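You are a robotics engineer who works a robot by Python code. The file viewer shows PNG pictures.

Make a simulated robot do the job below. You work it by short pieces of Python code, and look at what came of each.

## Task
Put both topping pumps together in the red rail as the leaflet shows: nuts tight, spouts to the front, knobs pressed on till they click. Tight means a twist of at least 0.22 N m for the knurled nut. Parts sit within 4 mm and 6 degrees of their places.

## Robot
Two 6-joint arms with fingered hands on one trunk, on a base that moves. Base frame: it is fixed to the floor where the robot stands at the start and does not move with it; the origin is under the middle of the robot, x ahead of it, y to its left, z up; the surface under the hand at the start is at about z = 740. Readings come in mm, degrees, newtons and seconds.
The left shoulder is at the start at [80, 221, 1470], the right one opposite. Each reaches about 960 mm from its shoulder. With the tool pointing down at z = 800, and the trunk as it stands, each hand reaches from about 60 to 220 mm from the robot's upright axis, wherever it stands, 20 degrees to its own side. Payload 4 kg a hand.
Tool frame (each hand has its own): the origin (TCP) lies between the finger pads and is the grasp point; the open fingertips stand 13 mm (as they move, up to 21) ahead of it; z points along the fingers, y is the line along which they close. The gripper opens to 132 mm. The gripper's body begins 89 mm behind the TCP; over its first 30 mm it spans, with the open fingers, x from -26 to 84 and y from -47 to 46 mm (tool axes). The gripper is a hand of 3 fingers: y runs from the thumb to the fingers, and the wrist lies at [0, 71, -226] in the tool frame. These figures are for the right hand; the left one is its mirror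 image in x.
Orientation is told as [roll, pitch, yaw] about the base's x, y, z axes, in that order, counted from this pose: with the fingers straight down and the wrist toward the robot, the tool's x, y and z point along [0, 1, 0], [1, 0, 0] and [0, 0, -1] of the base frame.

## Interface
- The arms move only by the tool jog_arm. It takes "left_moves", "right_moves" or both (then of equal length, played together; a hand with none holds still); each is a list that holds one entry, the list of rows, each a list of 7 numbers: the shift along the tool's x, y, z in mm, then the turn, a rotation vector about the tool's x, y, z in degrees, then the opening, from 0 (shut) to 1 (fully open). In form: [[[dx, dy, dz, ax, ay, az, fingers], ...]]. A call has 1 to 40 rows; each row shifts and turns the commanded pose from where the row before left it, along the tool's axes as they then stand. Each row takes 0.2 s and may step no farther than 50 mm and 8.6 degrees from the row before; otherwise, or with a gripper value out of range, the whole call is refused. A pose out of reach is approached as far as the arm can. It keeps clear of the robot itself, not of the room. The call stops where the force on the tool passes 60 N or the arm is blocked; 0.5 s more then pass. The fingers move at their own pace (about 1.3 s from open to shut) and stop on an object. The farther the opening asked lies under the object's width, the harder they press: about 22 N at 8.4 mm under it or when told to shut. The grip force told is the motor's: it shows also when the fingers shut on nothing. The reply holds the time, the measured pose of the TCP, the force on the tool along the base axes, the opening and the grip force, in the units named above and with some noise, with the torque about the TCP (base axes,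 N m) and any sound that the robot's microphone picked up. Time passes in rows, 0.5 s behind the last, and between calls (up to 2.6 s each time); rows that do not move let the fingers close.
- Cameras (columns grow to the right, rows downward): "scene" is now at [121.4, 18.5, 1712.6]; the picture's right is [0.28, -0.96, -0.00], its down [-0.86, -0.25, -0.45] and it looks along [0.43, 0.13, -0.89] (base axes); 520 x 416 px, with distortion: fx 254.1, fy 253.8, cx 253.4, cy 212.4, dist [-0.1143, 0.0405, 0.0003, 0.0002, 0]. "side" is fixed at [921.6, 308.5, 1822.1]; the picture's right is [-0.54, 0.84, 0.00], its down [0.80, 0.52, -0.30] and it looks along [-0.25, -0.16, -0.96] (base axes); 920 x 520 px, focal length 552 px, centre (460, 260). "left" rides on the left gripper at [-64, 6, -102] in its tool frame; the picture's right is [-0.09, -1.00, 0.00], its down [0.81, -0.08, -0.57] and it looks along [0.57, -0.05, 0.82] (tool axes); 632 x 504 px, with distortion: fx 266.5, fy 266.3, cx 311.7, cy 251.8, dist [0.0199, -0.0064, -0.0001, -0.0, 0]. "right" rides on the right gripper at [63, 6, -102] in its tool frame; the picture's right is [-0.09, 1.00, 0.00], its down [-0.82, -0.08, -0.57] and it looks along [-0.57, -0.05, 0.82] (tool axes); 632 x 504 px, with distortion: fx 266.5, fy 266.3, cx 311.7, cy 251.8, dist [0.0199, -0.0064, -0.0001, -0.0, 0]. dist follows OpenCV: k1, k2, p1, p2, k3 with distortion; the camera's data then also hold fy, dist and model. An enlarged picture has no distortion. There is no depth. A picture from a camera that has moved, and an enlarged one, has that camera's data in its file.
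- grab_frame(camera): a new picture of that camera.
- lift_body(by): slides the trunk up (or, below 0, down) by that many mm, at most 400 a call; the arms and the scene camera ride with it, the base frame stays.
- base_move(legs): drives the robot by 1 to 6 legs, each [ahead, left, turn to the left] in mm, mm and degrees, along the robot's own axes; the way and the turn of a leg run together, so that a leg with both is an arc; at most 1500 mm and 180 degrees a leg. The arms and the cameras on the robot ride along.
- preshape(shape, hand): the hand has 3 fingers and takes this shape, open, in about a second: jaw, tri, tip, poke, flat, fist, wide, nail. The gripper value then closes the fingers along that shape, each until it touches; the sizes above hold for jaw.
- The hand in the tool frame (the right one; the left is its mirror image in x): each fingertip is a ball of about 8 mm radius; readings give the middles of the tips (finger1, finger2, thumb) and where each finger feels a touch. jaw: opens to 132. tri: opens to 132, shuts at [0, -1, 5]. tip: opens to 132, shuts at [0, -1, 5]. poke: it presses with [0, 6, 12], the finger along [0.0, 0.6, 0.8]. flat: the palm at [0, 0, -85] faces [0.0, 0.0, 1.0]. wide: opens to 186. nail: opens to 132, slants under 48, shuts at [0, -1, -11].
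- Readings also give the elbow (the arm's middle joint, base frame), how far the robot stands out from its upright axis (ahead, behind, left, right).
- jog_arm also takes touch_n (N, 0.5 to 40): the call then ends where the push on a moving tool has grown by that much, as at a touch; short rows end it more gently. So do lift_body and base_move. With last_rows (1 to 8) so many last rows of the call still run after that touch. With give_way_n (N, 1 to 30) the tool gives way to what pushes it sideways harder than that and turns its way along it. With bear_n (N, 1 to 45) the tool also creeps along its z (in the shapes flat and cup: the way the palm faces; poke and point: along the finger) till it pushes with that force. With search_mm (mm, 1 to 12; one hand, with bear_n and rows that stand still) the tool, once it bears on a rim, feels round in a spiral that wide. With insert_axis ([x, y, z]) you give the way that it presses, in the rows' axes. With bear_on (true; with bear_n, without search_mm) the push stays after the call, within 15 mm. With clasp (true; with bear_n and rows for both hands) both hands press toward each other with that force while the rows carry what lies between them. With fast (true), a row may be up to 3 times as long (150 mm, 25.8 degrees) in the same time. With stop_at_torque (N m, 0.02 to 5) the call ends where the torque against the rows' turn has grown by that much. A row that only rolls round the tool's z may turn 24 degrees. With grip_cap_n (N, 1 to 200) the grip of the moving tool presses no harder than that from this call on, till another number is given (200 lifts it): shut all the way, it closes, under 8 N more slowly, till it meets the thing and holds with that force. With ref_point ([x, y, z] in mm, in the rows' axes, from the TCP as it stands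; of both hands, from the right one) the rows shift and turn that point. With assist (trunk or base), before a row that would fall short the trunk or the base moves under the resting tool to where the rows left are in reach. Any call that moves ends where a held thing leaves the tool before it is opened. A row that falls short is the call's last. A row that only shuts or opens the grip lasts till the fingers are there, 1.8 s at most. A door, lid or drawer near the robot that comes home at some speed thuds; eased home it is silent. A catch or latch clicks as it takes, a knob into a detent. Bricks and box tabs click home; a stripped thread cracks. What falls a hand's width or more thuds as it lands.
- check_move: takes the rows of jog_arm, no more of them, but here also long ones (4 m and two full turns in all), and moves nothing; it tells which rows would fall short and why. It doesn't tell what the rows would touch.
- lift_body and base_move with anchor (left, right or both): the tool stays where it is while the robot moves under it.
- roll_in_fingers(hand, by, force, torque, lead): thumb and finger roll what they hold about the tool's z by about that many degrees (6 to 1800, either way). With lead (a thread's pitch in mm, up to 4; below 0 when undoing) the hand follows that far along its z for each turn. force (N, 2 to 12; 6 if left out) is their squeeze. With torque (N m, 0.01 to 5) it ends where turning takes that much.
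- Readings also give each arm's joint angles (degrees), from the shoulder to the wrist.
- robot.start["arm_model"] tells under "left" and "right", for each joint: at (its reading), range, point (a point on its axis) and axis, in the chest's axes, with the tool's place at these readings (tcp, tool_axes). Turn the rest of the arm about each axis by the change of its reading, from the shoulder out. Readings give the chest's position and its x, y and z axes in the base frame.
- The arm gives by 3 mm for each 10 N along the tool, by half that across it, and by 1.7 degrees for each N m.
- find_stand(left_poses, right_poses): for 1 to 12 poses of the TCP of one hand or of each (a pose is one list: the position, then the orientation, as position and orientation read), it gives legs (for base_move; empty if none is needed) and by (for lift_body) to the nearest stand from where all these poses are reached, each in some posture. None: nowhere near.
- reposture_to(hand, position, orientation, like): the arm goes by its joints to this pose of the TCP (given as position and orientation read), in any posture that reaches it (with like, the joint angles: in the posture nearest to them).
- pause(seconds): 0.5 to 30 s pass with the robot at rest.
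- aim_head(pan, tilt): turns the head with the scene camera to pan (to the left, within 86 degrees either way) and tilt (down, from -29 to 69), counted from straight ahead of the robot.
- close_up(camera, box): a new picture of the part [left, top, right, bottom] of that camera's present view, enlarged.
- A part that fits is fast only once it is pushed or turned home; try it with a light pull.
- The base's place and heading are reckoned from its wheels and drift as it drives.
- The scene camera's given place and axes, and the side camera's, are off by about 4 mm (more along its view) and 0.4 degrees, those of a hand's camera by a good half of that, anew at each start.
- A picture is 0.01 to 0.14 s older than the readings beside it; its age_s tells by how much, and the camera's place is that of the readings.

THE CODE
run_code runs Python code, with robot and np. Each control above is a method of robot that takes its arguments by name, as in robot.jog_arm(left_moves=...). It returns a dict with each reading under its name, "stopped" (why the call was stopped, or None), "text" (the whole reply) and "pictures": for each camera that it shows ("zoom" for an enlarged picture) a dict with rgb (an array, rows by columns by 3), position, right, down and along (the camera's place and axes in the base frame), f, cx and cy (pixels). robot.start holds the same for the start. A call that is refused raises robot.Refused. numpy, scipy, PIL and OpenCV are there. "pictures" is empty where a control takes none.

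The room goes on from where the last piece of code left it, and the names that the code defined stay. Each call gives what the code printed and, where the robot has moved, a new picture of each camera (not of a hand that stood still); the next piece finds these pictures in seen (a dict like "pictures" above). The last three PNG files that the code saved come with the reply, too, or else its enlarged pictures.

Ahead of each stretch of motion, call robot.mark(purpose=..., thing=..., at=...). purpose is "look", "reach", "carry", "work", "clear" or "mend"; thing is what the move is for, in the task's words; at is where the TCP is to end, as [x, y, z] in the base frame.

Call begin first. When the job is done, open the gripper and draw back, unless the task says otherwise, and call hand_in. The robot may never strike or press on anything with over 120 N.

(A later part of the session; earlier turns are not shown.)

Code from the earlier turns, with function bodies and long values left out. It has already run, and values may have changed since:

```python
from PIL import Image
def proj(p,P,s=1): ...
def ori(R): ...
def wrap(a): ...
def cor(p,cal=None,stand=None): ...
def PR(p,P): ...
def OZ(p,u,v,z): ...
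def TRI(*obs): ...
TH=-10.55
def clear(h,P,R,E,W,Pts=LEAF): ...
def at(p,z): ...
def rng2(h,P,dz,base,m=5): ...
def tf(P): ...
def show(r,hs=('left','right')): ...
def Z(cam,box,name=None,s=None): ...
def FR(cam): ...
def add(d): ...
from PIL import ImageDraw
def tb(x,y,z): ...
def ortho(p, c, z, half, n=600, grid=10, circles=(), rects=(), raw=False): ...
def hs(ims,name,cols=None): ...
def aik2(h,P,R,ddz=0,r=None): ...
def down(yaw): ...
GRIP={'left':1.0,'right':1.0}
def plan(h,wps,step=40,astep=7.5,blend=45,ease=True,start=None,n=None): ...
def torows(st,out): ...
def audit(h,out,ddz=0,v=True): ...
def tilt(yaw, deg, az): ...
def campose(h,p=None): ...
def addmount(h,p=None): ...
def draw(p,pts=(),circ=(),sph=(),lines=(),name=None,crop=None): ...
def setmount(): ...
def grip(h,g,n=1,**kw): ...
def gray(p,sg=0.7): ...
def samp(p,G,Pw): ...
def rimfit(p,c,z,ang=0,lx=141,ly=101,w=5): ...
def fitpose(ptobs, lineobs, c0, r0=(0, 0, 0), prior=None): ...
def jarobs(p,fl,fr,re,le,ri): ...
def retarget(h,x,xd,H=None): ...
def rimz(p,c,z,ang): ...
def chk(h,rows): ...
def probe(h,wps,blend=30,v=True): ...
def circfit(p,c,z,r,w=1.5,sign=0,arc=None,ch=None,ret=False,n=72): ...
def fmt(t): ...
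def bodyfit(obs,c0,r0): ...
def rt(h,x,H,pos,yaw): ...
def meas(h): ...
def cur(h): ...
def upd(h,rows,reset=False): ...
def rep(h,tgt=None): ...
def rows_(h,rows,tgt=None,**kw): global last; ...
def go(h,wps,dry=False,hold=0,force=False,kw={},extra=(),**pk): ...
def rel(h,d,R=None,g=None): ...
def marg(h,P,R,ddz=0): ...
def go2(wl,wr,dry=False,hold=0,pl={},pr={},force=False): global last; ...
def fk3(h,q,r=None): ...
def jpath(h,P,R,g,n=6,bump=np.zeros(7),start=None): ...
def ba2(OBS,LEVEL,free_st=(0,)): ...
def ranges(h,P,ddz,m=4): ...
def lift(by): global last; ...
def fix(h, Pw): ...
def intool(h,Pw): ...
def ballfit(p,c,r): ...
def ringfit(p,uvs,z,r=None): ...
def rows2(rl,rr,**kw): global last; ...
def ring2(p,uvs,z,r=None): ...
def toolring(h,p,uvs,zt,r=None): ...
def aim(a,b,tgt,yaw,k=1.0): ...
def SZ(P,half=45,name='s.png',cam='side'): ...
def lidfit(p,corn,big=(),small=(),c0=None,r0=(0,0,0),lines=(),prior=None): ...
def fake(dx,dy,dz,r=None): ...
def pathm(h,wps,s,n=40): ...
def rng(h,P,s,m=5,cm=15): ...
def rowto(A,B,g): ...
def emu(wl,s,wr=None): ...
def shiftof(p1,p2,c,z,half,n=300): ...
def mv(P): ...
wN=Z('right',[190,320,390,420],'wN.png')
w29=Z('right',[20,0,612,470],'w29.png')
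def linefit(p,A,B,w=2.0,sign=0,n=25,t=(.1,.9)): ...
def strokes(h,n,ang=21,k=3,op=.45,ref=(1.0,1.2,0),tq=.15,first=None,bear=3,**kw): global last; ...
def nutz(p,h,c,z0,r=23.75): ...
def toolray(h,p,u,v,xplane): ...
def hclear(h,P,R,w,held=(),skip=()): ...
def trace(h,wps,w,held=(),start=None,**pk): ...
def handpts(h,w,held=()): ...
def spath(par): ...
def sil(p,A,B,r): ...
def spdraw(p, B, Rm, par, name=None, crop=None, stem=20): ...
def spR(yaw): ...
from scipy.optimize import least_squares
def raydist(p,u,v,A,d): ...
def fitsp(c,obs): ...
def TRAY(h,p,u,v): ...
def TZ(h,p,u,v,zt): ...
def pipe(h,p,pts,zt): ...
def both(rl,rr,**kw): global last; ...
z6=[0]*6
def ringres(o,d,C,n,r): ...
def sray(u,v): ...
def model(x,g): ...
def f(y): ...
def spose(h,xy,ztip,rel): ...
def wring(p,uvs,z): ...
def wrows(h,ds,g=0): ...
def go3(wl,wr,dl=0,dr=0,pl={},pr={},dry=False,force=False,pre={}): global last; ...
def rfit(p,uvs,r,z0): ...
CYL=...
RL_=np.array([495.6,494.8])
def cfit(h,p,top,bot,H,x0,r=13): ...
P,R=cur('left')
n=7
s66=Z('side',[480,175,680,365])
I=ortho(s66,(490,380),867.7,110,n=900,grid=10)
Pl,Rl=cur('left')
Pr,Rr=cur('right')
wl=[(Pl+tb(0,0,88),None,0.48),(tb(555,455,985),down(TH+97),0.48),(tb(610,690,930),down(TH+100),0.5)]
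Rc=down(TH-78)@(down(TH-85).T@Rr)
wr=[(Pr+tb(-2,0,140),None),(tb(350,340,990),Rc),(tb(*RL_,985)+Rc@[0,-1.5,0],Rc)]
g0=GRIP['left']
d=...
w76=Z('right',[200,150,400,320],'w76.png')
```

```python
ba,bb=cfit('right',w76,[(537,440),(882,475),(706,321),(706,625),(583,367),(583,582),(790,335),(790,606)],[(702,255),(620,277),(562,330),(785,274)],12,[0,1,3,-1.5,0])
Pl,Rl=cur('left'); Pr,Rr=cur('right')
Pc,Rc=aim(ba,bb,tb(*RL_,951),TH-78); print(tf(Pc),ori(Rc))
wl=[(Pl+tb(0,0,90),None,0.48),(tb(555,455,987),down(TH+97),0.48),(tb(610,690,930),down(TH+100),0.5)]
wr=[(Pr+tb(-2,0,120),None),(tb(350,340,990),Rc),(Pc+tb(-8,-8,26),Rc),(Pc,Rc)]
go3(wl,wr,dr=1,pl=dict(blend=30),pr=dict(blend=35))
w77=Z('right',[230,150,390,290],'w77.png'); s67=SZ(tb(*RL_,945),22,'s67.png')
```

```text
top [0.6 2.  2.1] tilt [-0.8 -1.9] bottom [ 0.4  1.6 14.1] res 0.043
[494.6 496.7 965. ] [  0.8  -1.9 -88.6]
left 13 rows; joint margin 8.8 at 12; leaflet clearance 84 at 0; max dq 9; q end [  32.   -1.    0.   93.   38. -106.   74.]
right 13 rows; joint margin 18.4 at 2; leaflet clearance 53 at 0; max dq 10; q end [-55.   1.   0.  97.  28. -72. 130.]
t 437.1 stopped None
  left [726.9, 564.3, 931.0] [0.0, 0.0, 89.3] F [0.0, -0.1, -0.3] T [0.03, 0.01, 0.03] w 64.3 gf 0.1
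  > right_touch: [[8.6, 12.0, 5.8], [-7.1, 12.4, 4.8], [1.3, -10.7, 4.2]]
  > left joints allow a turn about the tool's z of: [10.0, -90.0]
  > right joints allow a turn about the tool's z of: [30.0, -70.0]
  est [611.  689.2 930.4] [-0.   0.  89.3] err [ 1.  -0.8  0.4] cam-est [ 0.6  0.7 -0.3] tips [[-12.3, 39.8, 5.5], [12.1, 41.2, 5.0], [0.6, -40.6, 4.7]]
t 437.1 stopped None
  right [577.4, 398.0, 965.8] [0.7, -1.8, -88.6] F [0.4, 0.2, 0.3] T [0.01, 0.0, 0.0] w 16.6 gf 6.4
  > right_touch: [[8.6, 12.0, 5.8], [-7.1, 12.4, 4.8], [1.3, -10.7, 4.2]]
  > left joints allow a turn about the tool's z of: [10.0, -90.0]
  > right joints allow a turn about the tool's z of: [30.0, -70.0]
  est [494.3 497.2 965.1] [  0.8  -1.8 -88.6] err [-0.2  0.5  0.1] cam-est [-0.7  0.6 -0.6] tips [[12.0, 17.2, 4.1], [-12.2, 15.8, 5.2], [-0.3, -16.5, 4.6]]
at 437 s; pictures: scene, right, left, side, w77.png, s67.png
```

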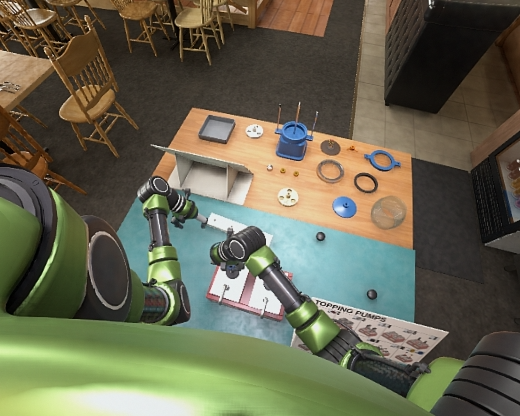

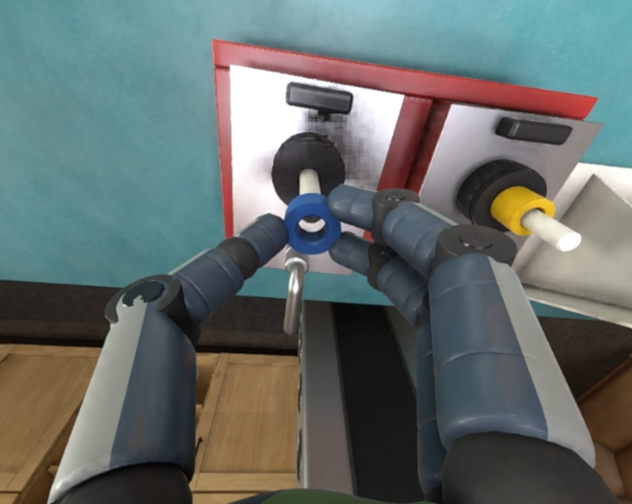

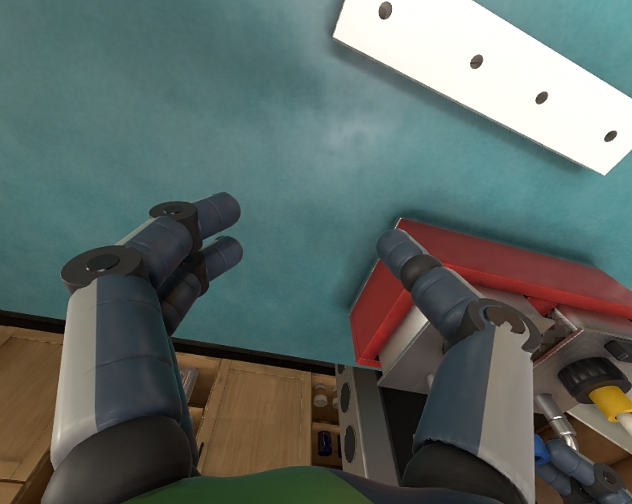

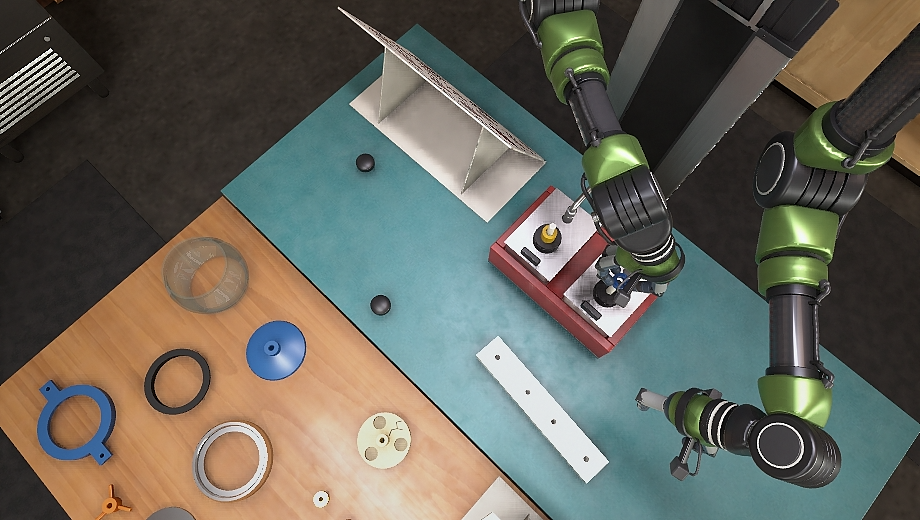

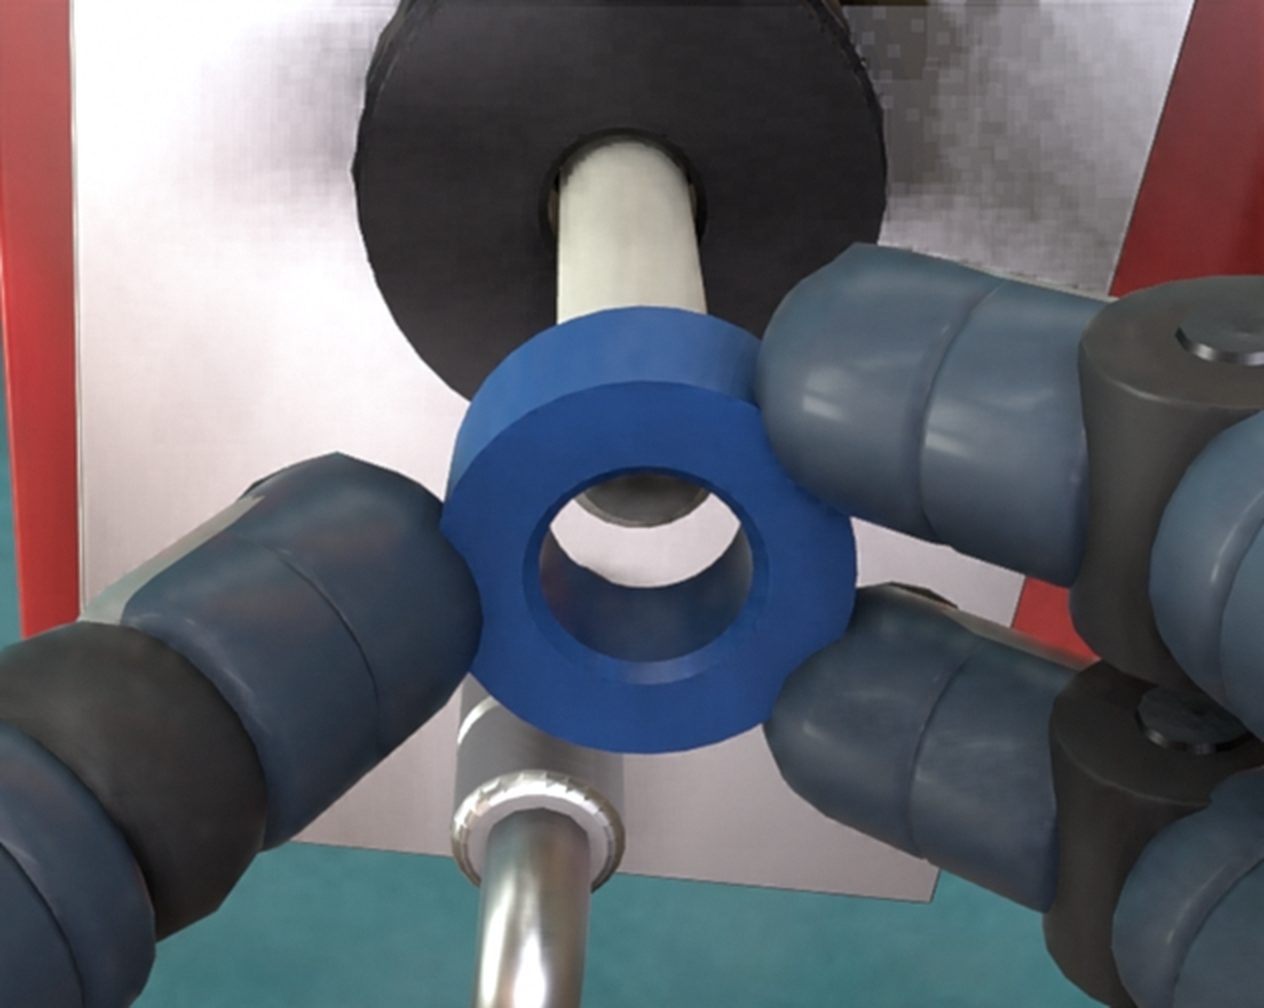

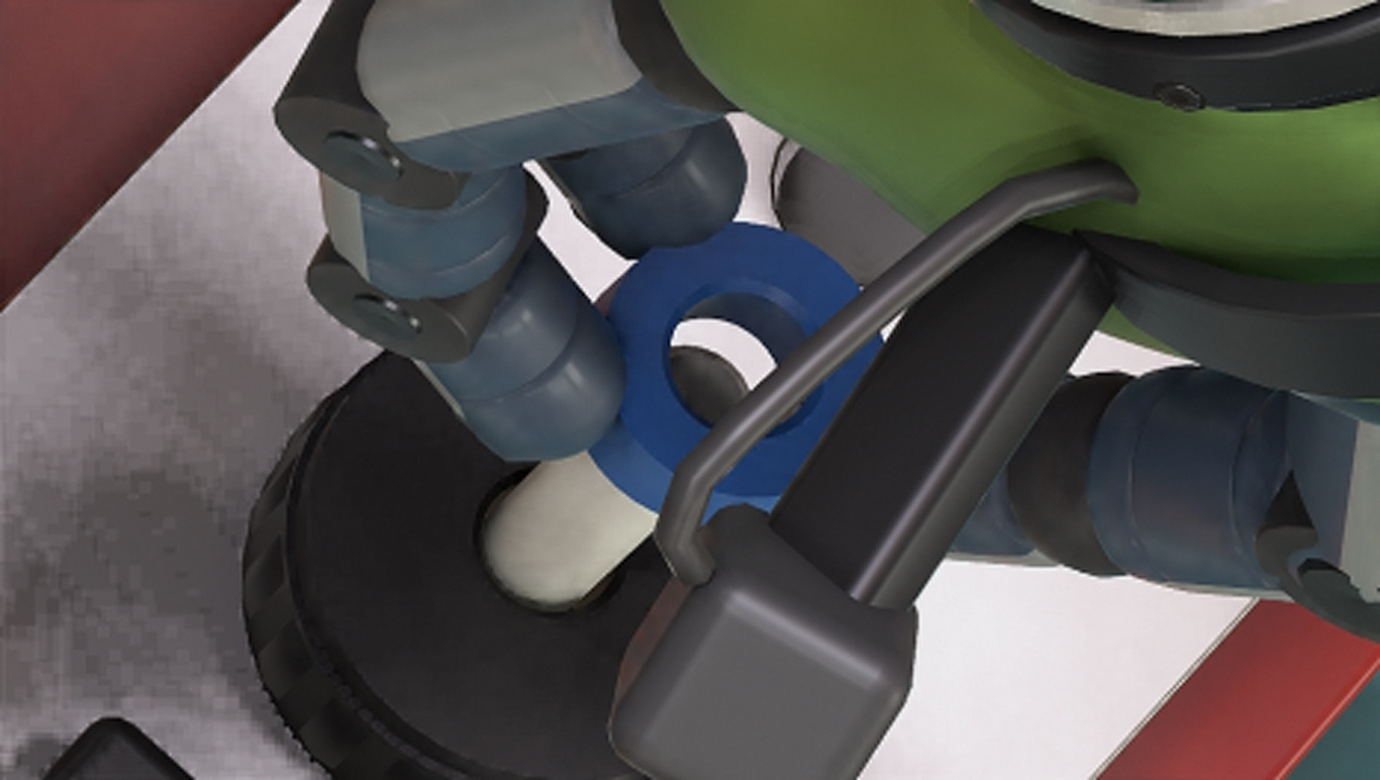

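```python
ba,bb=cfit('right',w77,[(441,525),(857,565),(645,381),(645,752),(500,435),(500,705),(750,403),(760,724)],[(640,306),(550,327),(475,395),(740,327)],12,[0,1,3,-1.5,0])
Pc_,Rc_=campose('right',w77)
print('collar bottom',tf(Pc_+Rc_@bb),'top',tf(Pc_+Rc_@ba))
rod=[(577,496),(605,519),(643,527),(683,517),(710,493)]
for zz in (940.5,942,943.5):
    pts=np.array([tf(OZ(w77,u,v,zz))[:2] for u,v in rod]); f=least_squares(lambda x:np.linalg.norm(pts-x,axis=1)-5.8,pts.mean(0)+[4,0]).x; print(zz,f)
print('nut hole',wring(w77,[(538,210),(706,210),(622,128),(563,150),(682,150),(553,255)],894))
print('side collar',wring(s67,[(730,222),(800,238),(860,287),(882,340),(612,300),(650,250),(625,420),(665,470),(740,496)],963),'rod',[tf(OZ(s67,u,v,942)) for u,v in((680,346),(720,357),(747,388))])
```

```text
top [0.7 1.6 2.9] tilt [-1.5 -1.2] bottom [ 0.3  1.4 14.8] res 0.057
collar bottom [494.6 496.2 949.8] top [494.7 496.3 961.8]
940.5 [492.9 495.7]
942 [493.7 495.9]
943.5 [494.5 496. ]
nut hole [494.7 496.5   7.6]
side collar [496.8 495.   13. ] rod [array([491.3, 490.4, 942. ]), array([489.6, 493.8, 942. ]), array([490.3, 497.5, 942. ])]
at 437 s; pictures: none, as the robot has not moved
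```

```python
rows=wrows('right',[(-0.7,-0.4,-3),(0,0,-3),(0,0,-3),(0,0,-4),(0,0,-10),(0,0,-10),(0,0,-10),(0,0,-6),(0,0,-4),(0,0,-2.5),(0,0,-2),(0,0,-1.5)])
rows_('right',rows,touch_n=2.5)
w78=Z('right',[190,120,440,330],'w78.png')
k1=SZ(tb(776,190,760),18,'k1.png'); k2=SZ(tb(581,-57,760),18,'k2.png')
```

```text
t 440.6 stopped None
  right [577.9, 394.9, 908.1] [0.7, -1.8, -88.6] F [-0.3, 0.5, 1.1] T [0.01, 0.02, 0.0] w 16.9 gf 7.0
  > right_touch: [[8.0, 12.0, 5.3], [-7.2, 11.8, 4.5], [-0.1, -12.0, 5.9]]
  > right joints allow a turn about the tool's z of: [30.0, -90.0]
  est [494.1 496.2 906.6] [  0.8  -1.8 -88.6]  cam-est [ 0.6 -0.5  0.7] tips [[12.0, 17.2, 4.1], [-12.2, 15.8, 5.2], [-0.3, -16.5, 4.6]]
at 441 s; pictures: scene, right, side, w78.png, k1.png, k2.png
```

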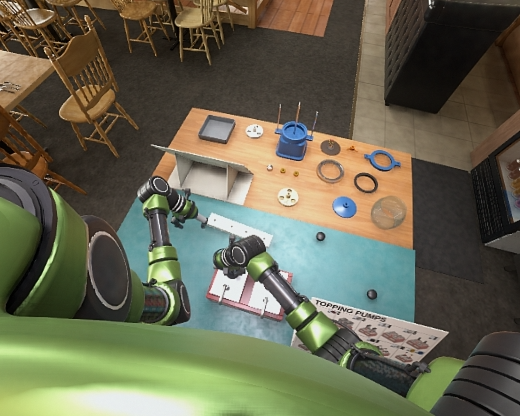

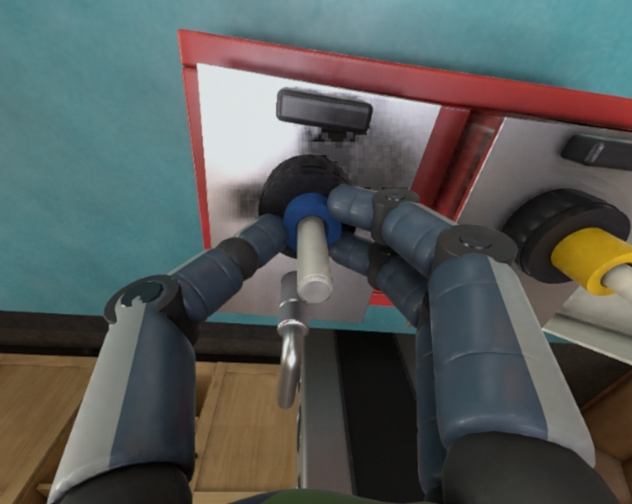

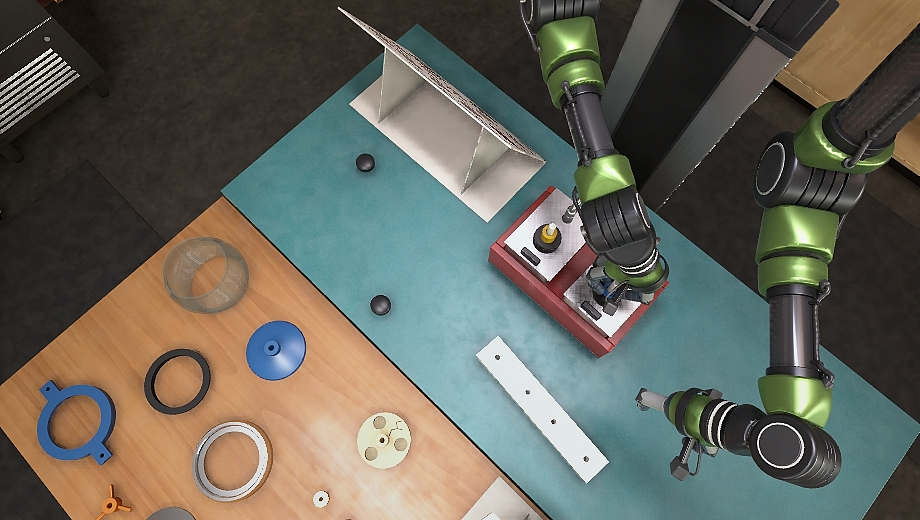

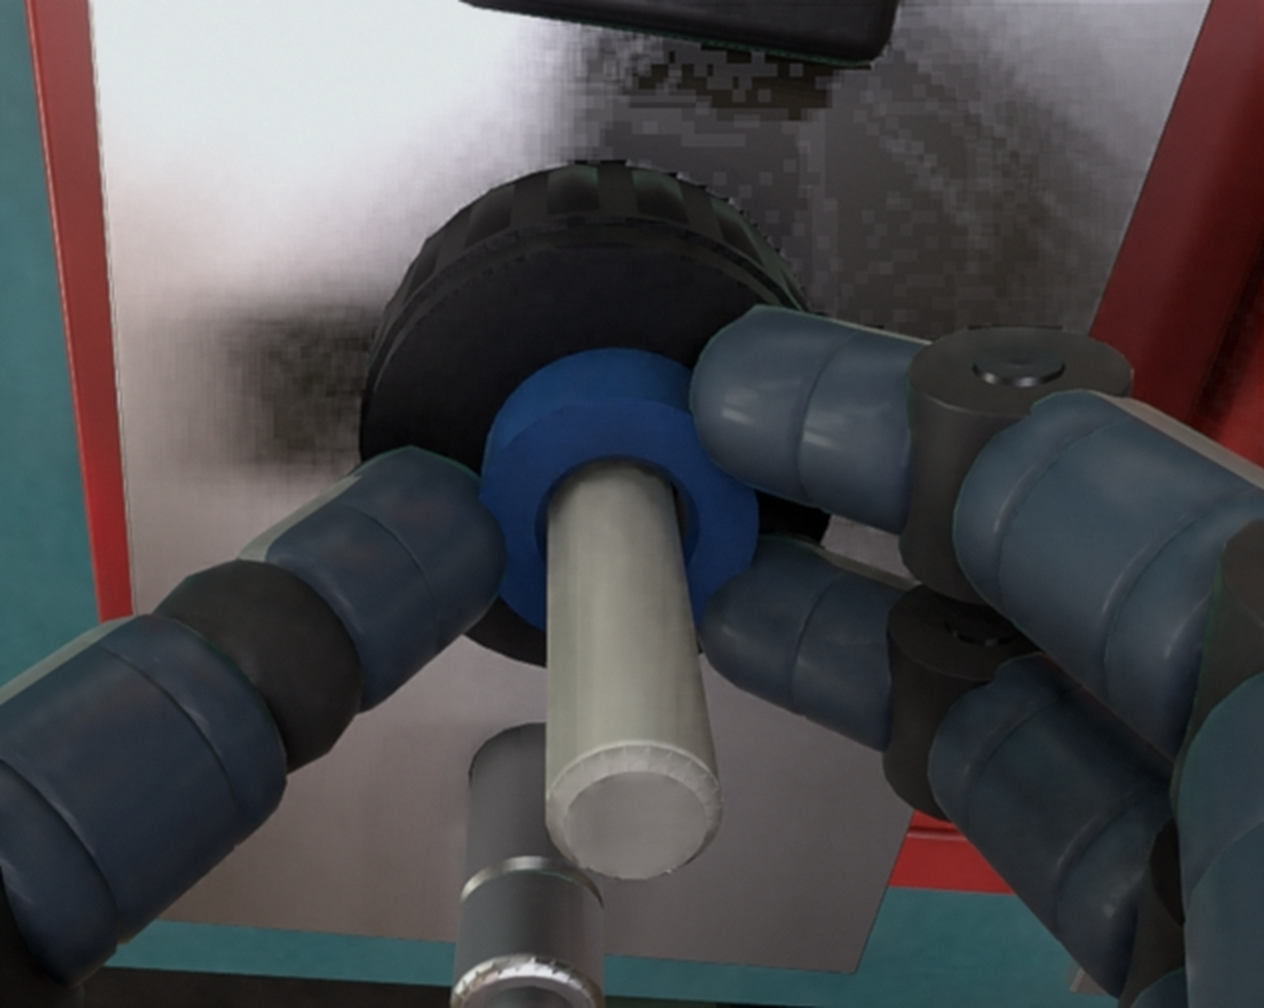

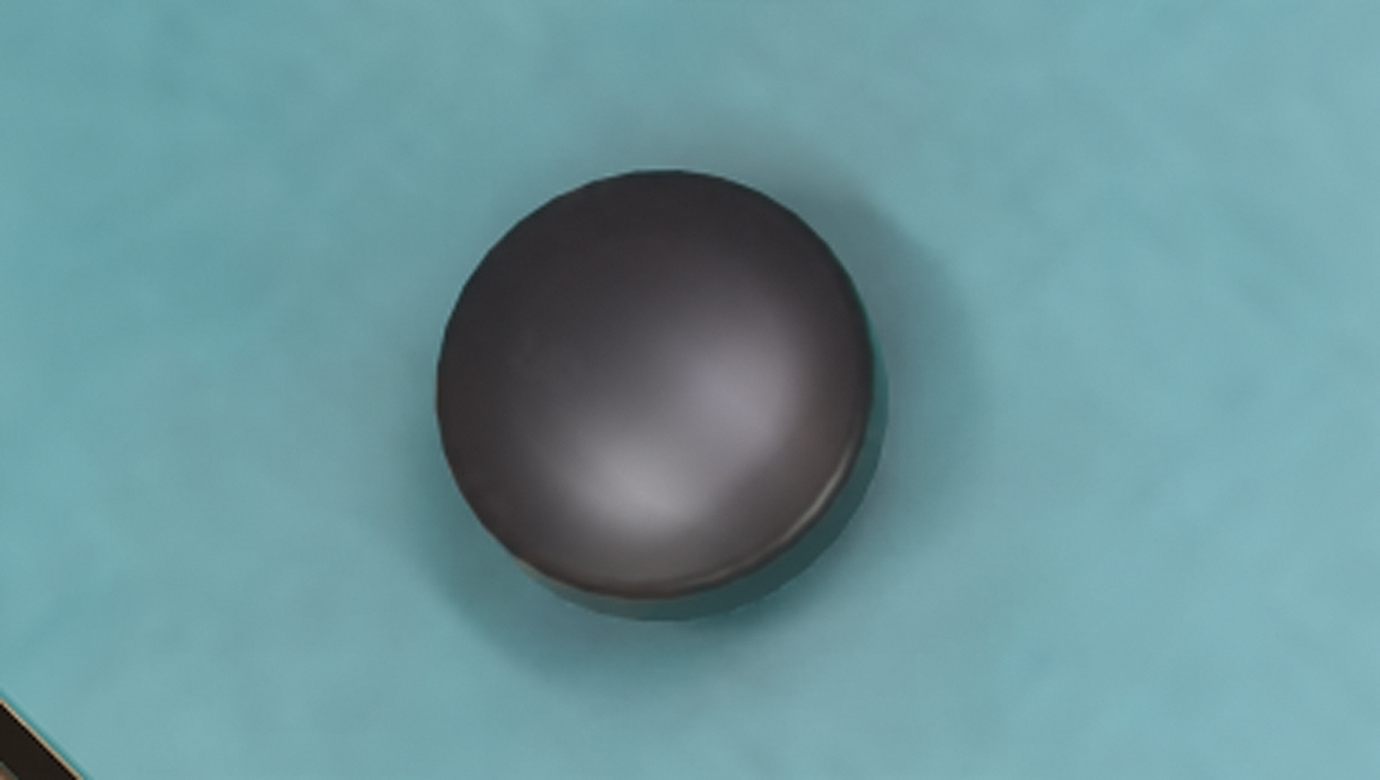

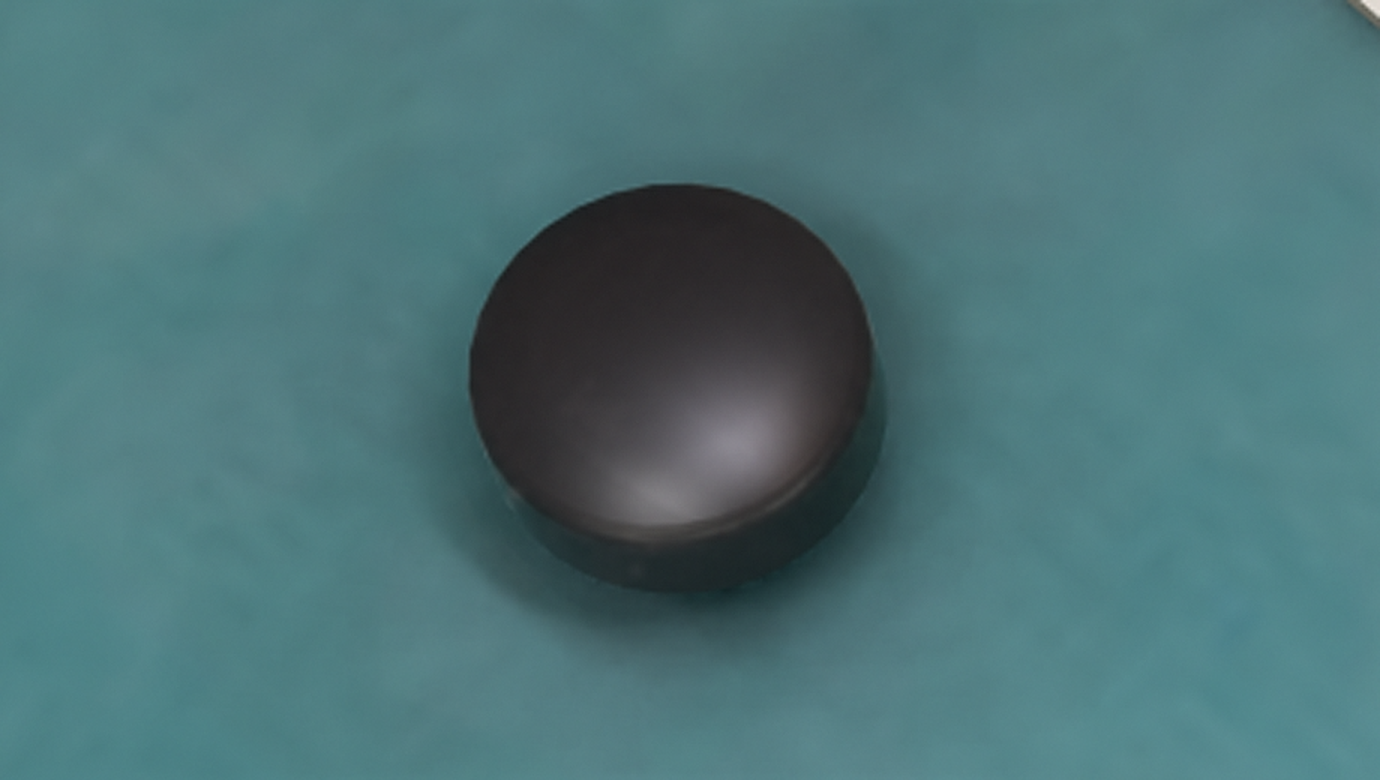

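```python
names=[k for k,v in globals().items() if isinstance(v,dict) and 'rgb' in v and 'cam' in v]
cand=[]
for k in names:
    v=globals()[k]
    try:
        c=cor(v)
        for nm,Pp in(('L',tb(776,190,755)),('R',tb(581,-57,755))):
            d=Pp-np.array(c['position'])
            if d@np.array(c['along'])>0:
                uv=proj(c,np.array([Pp]))[0]
                if 10<uv[0]<v['rgb'].shape[1]-10 and 10<uv[1]<v['rgb'].shape[0]-10:
                    ang=np.degrees(np.arctan2(np.hypot(d[0],d[1]),-d[2])); res=v['f']/(d@np.array(c['along']))
                    cand.append((ang,res,k,nm,uv))
    except Exception as e: pass
cand=[c for c in cand if c[0]>35]; cand.sort(key=lambda c:-c[1])
W=Image.new('RGB',(1280,960)); d=ImageDraw.Draw(W)
for i,(ang,res,k,nm,uv) in enumerate(cand[:12]):
    v=globals()[k]; hw=40*res
    im=Image.fromarray(np.asarray(v['rgb']).astype(np.uint8)).transform((320,320),Image.EXTENT,(uv[0]-hw,uv[1]-hw,uv[0]+hw,uv[1]+hw),Image.BICUBIC)
    W.paste(im,((i%4)*320,(i//4)*320)); d.text(((i%4)*320+3,(i//4)*320+3),'%s %s %.0f %.1f'%(k,nm,ang,res),fill=(255,255,0))
W.save('old.png')
k3=SZ(tb(581,-57,760),12,'k3.png',cam='scene')
```

```text
at 441 s; pictures: old.png, k3.png
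```

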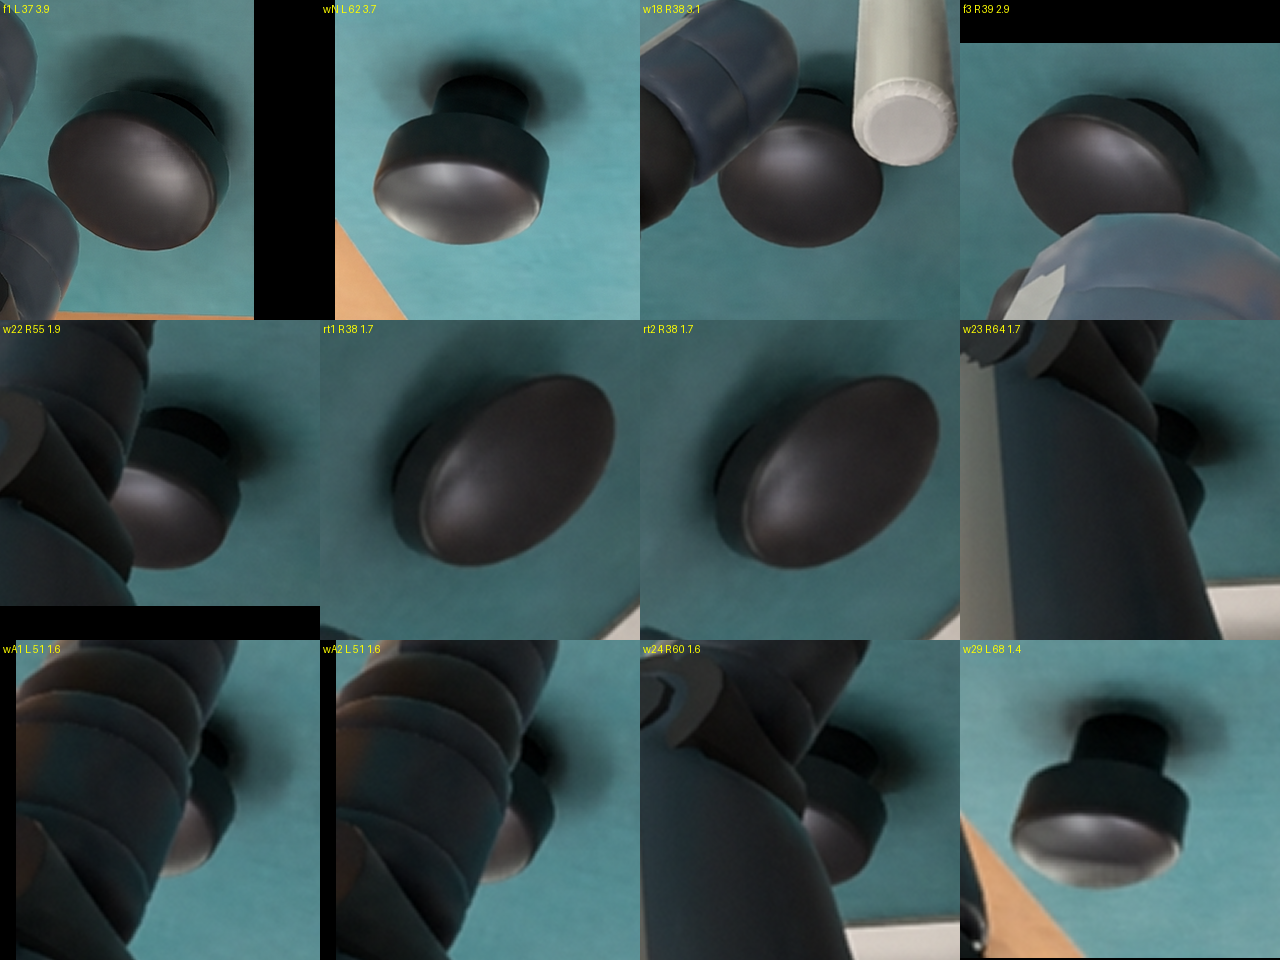

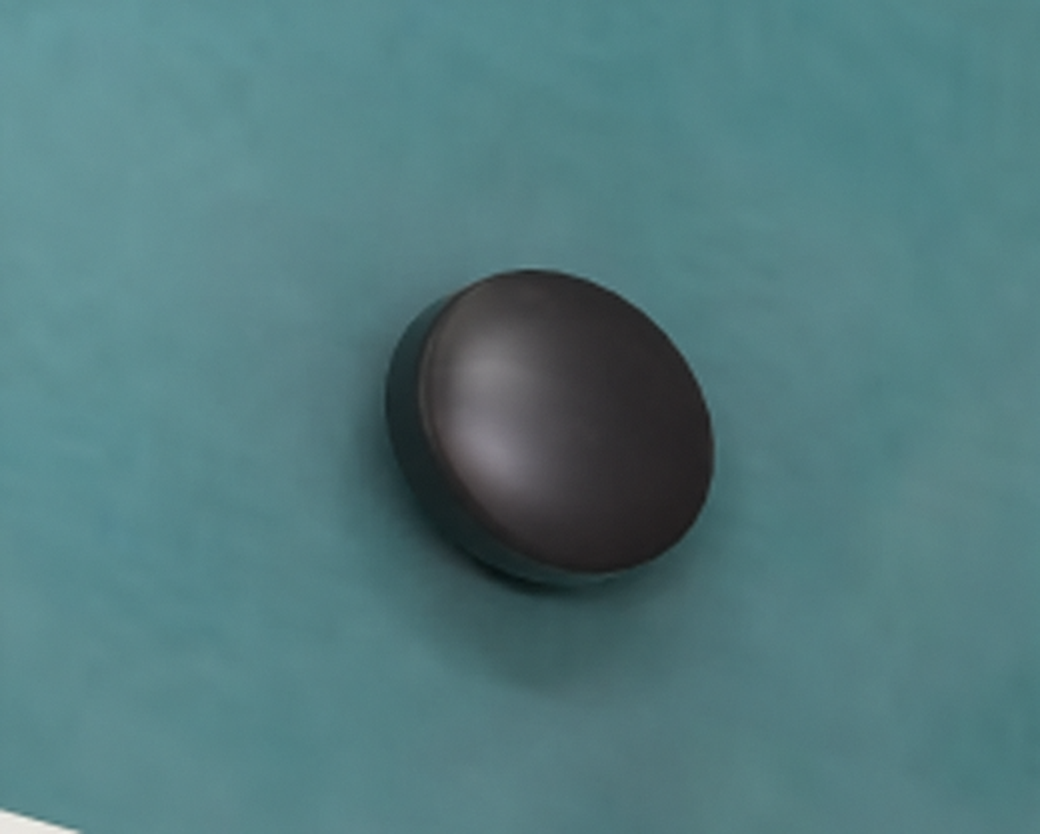

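```python
print(wring(k1,[(436,390),(655,169),(873,370),(660,598),(500,240),(810,225),(500,540),(820,520)],767),wring(k1,[(888,400),(660,620),(830,545),(560,598)],755))
print(wring(k2,[(469,370),(680,183),(872,355),(655,542),(525,238),(820,235),(520,495),(810,490)],767),wring(k2,[(887,415),(690,592),(830,535),(560,558)],755))
print(wring(k3,[(420,385),(535,269),(714,450),(605,573),(465,500),(660,330),(455,297),(690,530)],767),wring(k3,[(385,395),(420,495),(500,565),(570,588),(410,325)],755))
r=TRI((k2,671,362),(k3,567,421)); print(tf(r[0]),r[1])
for nm,p in(('wN',wN),('w29',w29)):
    c=(776.5,190); uv=PR(p,tb(*c,755))[0]; hw=45*p['f']*p['s']/np.linalg.norm(tb(*c,755)-cor(p)['position'])
    I=draw(p,circ=[(tb(*c,740),11),(tb(*c,755),20),(tb(*c,767),20)],pts=[tb(*c,772)],crop=(uv[0]-hw,uv[1]-hw,uv[0]+hw,uv[1]+hw)); I.resize((700,700),Image.LANCZOS).save('d_%s.png'%nm)
```

```text
[777.  187.5  19.8] [776.8 186.5  20.1]
[581.2 -58.7  19.9] [580.8 -59.2  19.8]
[580.2 -58.7  19.6] [581.4 -60.4  20.7]
[580.5 -59.6 765. ] [0.0, 0.0]
at 441 s; pictures: d_wN.png, d_w29.png
```

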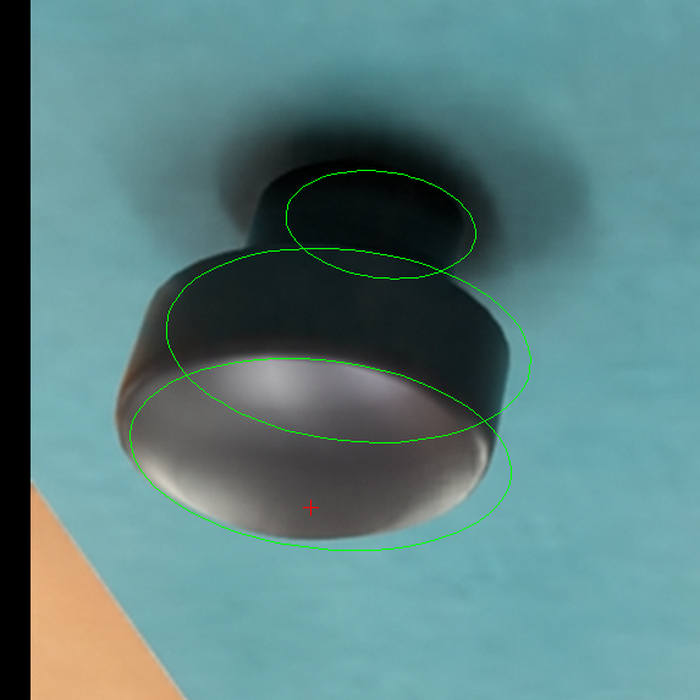

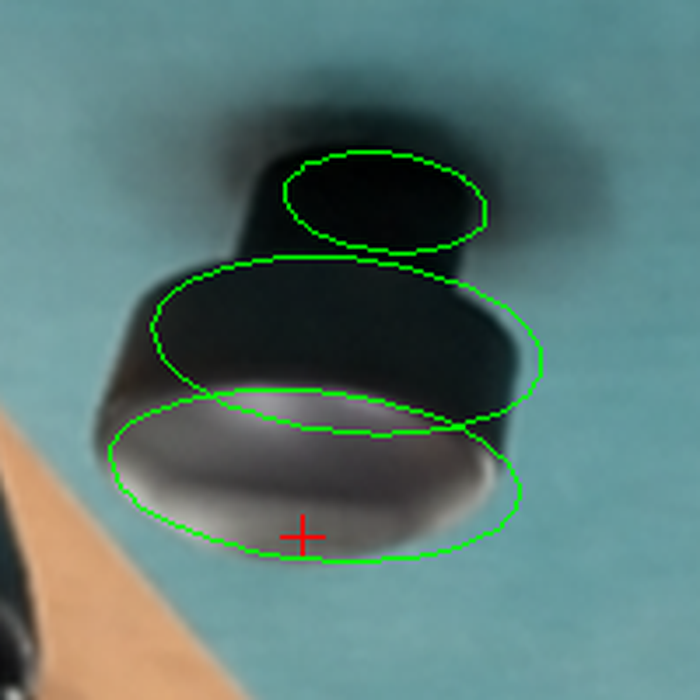

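```python
KL=np.array([777.,187.3]); KR=np.array([580.7,-59.2]); RR_=np.array([492.5,350.8])
for nm,Pp in (('KL',(*KL,765)),('KL hi',(*KL,820)),('KR',(*KR,765)),('KR hi',(*KR,860)),('CL hi',(*RL_,1000)),('CL lo',(*RL_,925)),('CR hi',(*RR_,1000)),('CR lo',(*RR_,925)),('mid',(610,150,950))):
    print(nm,[rng('right',Pp,(0,0,dz)) for dz in (0,-30,-55,-80)])
```

```text
KL ['[]', '[[-190,-180],[-165,-120],[135,180],[195,195]]', '[[-190,-180],[-165,-95],[110,180],[195,195]]', '[[-190,-180],[-165,-75],[90,180],[195,195]]']
KL hi ['[[-190,-180],[-165,-95],[110,180],[195,195]]', '[[-190,-180],[-165,-75],[90,180],[195,195]]', '[[-190,-180],[-160,-50],[70,180]]', '[[-190,-185],[-160,-25],[45,175]]']
KR ['[[-105,85]]', '[[-90,65]]', '[[-70,-55],[-10,40]]', '[]']
KR hi ['[[-190,-80],[20,140],[160,195]]', '[[-190,-95],[35,140],[160,195]]', '[[-190,-100],[40,140],[160,195]]', '[[-190,-105],[45,140],[160,195]]']
CL hi ['[[-190,-135],[-105,-25],[145,195]]', '[[-190,-135],[-105,-30],[150,195]]', '[[-190,-135],[-105,-35],[155,195]]', '[[-190,-135],[-105,-40],[160,195]]']
CL lo ['[[-190,-130],[-110,-5],[125,195]]', '[[-190,-130],[-110,-15],[135,195]]', '[[-190,-130],[-110,-20],[140,195]]', '[[-190,-135],[-105,-25],[145,195]]']
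CR hi ['[[-190,-145],[-120,-45],[140,195]]', '[[-190,-145],[-120,-50],[145,195]]', '[[-190,-145],[-120,-55],[150,195]]', '[[-190,-145],[-120,-60],[155,195]]']
CR lo ['[[-190,-145],[-120,-25],[120,195]]', '[[-190,-145],[-120,-35],[130,195]]', '[[-190,-145],[-120,-40],[135,195]]', '[[-190,-145],[-120,-45],[140,195]]']
mid ['[[-190,-185],[-165,-75],[85,175],[195,195]]', '[[-190,-185],[-165,-80],[90,175],[195,195]]', '[[-190,-185],[-160,-85],[95,175]]', '[[-190,-185],[-160,-90],[100,175]]']
at 441 s; pictures: none, as the robot has not moved
```

```python
CYL=[c for c in CYL if c[3]!=762]; CYL+=[(*RR_,13,916),(*RL_,13,907)]
Pr,Rr=cur('right')
wr=[(Pr+tb(0,0,62),down(TH-80),0.36),(tb(595,370,965),down(TH-88),0.42),(tb(615,120,925),down(TH-96),0.47),(tb(*(KR+[4,10]),850),down(TH-95),0.48),(tb(*KR,798),down(TH-93),0.48)]
g0=GRIP['right']; GRIP['right']=0.33
trace('right',wr,50,blend=40); print(go('right',wr,dry=True,blend=40,step=45))
GRIP['right']=g0
for zz in (798,780,765): 
    q,m,E,W=aik2('right',tb(*KR,zz),down(TH-93)); print(zz,q.round(),round(m),round(clear('right',tb(*KR,zz),down(TH-93),E,W)),tf(E).round(),tf(W).round())
```

```text
[494. 496. 927.] -79 [-54.   1.  92.  30. -67. 127.] (16, 'cyl17')
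[501. 488. 961.] -80 [-52.  -0.  98.  30. -71. 129.] (14, 'cyl4')
[523. 460. 968.] -82 [-47.  -2. 101.  31. -74. 127.] (17, 'cyl4')
[547. 431. 967.] -84 [-42.  -2. 102.  33. -76. 124.] (45, 'cyl4')
[570. 401. 966.] -86 [-36.  -3. 102.  34. -78. 121.] (57, 'cyl1')
[589. 369. 964.] -88 [-30.  -3. 102.  35. -79. 117.] (70, 'box3')
[598. 334. 959.] -89 [-25.  -5. 103.  37. -81. 113.] (73, 'box3')
[601. 297. 953.] -90 [-19.  -7. 104.  38. -83. 109.] (74, 'box3')
[604. 260. 947.] -92 [-13.  -8. 104.  39. -86. 105.] (78, 'box3')
[607. 223. 942.] -93 [ -6.  -9. 104.  40. -88. 100.] (85, 'box1')
[610. 186. 936.] -94 [  0.  -9. 103.  40. -91.  95.] (102, 'box1')
[612. 150. 930.] -95 [  7.  -8. 101.  40. -93.  91.] (127, 'box1')
[612. 114. 920.] -96 [ 13.  -7.  99.  40. -96.  86.] (151, 'box1')
[608.  79. 907.] -96 [ 19.  -6.  95.  39. -98.  79.] (174, 'box0')
[602.  45. 892.] -96 [ 24.  -5.  91.  38. -99.  73.] (195, 'box0')
[596.  12. 877.] -95 [  30.   -3.   87.   37. -101.   67.] (221, 'box0')
[590. -22. 862.] -95 [  35.   -0.   81.   35. -101.   61.] (249, 'box0')
[584. -49. 837.] -95 [  38.    3.   73.   33. -100.   55.] (270, 'box0')
[582. -57. 811.] -93 [ 39.   6.  66.  32. -96.  50.] (274, 'box0')
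[581. -59. 798.] -93 [ 40.   7.  62.  31. -94.  48.] (275, 'box0')
right 18 rows; joint margin 13.7 at 14; leaflet clearance 39 at 17; max dq 9; q end [ 40.   7.   0.  62.  31. -94.  48.]
True
798 [ 40.   7.   0.  62.  31. -94.  48.] 21 39 [ 343.   65. 1184.] [ 577. -130. 1024.]
780 [ 40.   9.   0.  56.  31. -91.  46.] 17 32 [ 353.   57. 1187.] [ 577. -130. 1006.]
765 [ 40.  11.   0.  50.  31. -88.  44.] 13 27 [ 362.   50. 1191.] [ 577. -130.  991.]
at 441 s; pictures: scene, side
```

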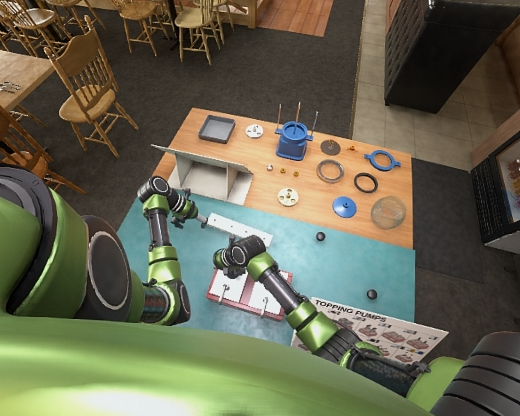

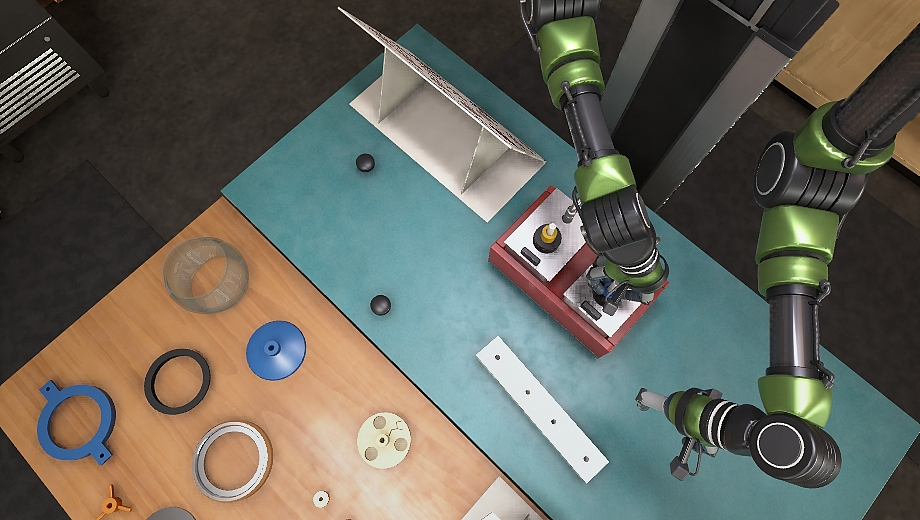

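```python
robot.mark(purpose='clear',thing='blue collar',at=[float(v) for v in Pr+[0,0,70]])
grip('right',0.33)
Pr,Rr=cur('right')
wr=[(Pr+tb(0,0,76),down(TH-80),0.36),(tb(595,370,970),down(TH-88),0.42),(tb(615,120,925),down(TH-96),0.47),(tb(*(KR+[4,10]),850),down(TH-95),0.48),(tb(*KR,798),down(TH-93),0.48)]
robot.mark(purpose='reach',thing='first knob',at=[float(v) for v in tb(*KR,765.5)])
go('right',wr,blend=32,step=45)
w79=Z('right',[190,120,440,330],'w79.png'); s68=Z('side',[500,180,690,370],'s68.png')
```

```text
t 441.9 stopped None
  right [577.3, 395.6, 907.3] [0.7, -1.8, -88.6] F [0.1, -0.3, 0.5] T [-0.01, 0.01, -0.02] w 43.0 gf 0.1
  > right joints allow a turn about the tool's z of: [30.0, -90.0]
  est [494.1 495.7 906.8] [  0.8  -1.8 -88.6]  cam-est [-1.  -1.2  0.2] tips [[12.3, 30.0, 6.1], [-12.2, 29.1, 5.9], [-0.3, -30.3, 3.9]]
right 18 rows; joint margin 13.8 at 14; leaflet clearance 39 at 17; max dq 9; q end [ 40.   7.   0.  62.  31. -94.  48.]
t 447.0 stopped None
  right [561.4, -163.4, 796.7] [0.2, 0.2, -103.3] F [0.0, -0.7, 0.4] T [0.0, -0.02, -0.01] w 62.5 gf 0.0
  > right joints allow a turn about the tool's z of: [110.0, -240.0]
  est [581.2 -58.3 797.4] [   0.1    0.2 -103.4] err [ 0.5  0.9 -0.6] cam-est [-0.2  0.3  0.1] tips [[11.6, 39.7, 4.9], [-11.9, 39.3, 5.6], [-0.5, -41.1, 3.7]]
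at 447 s; pictures: scene, right, side, w79.png, s68.png
```

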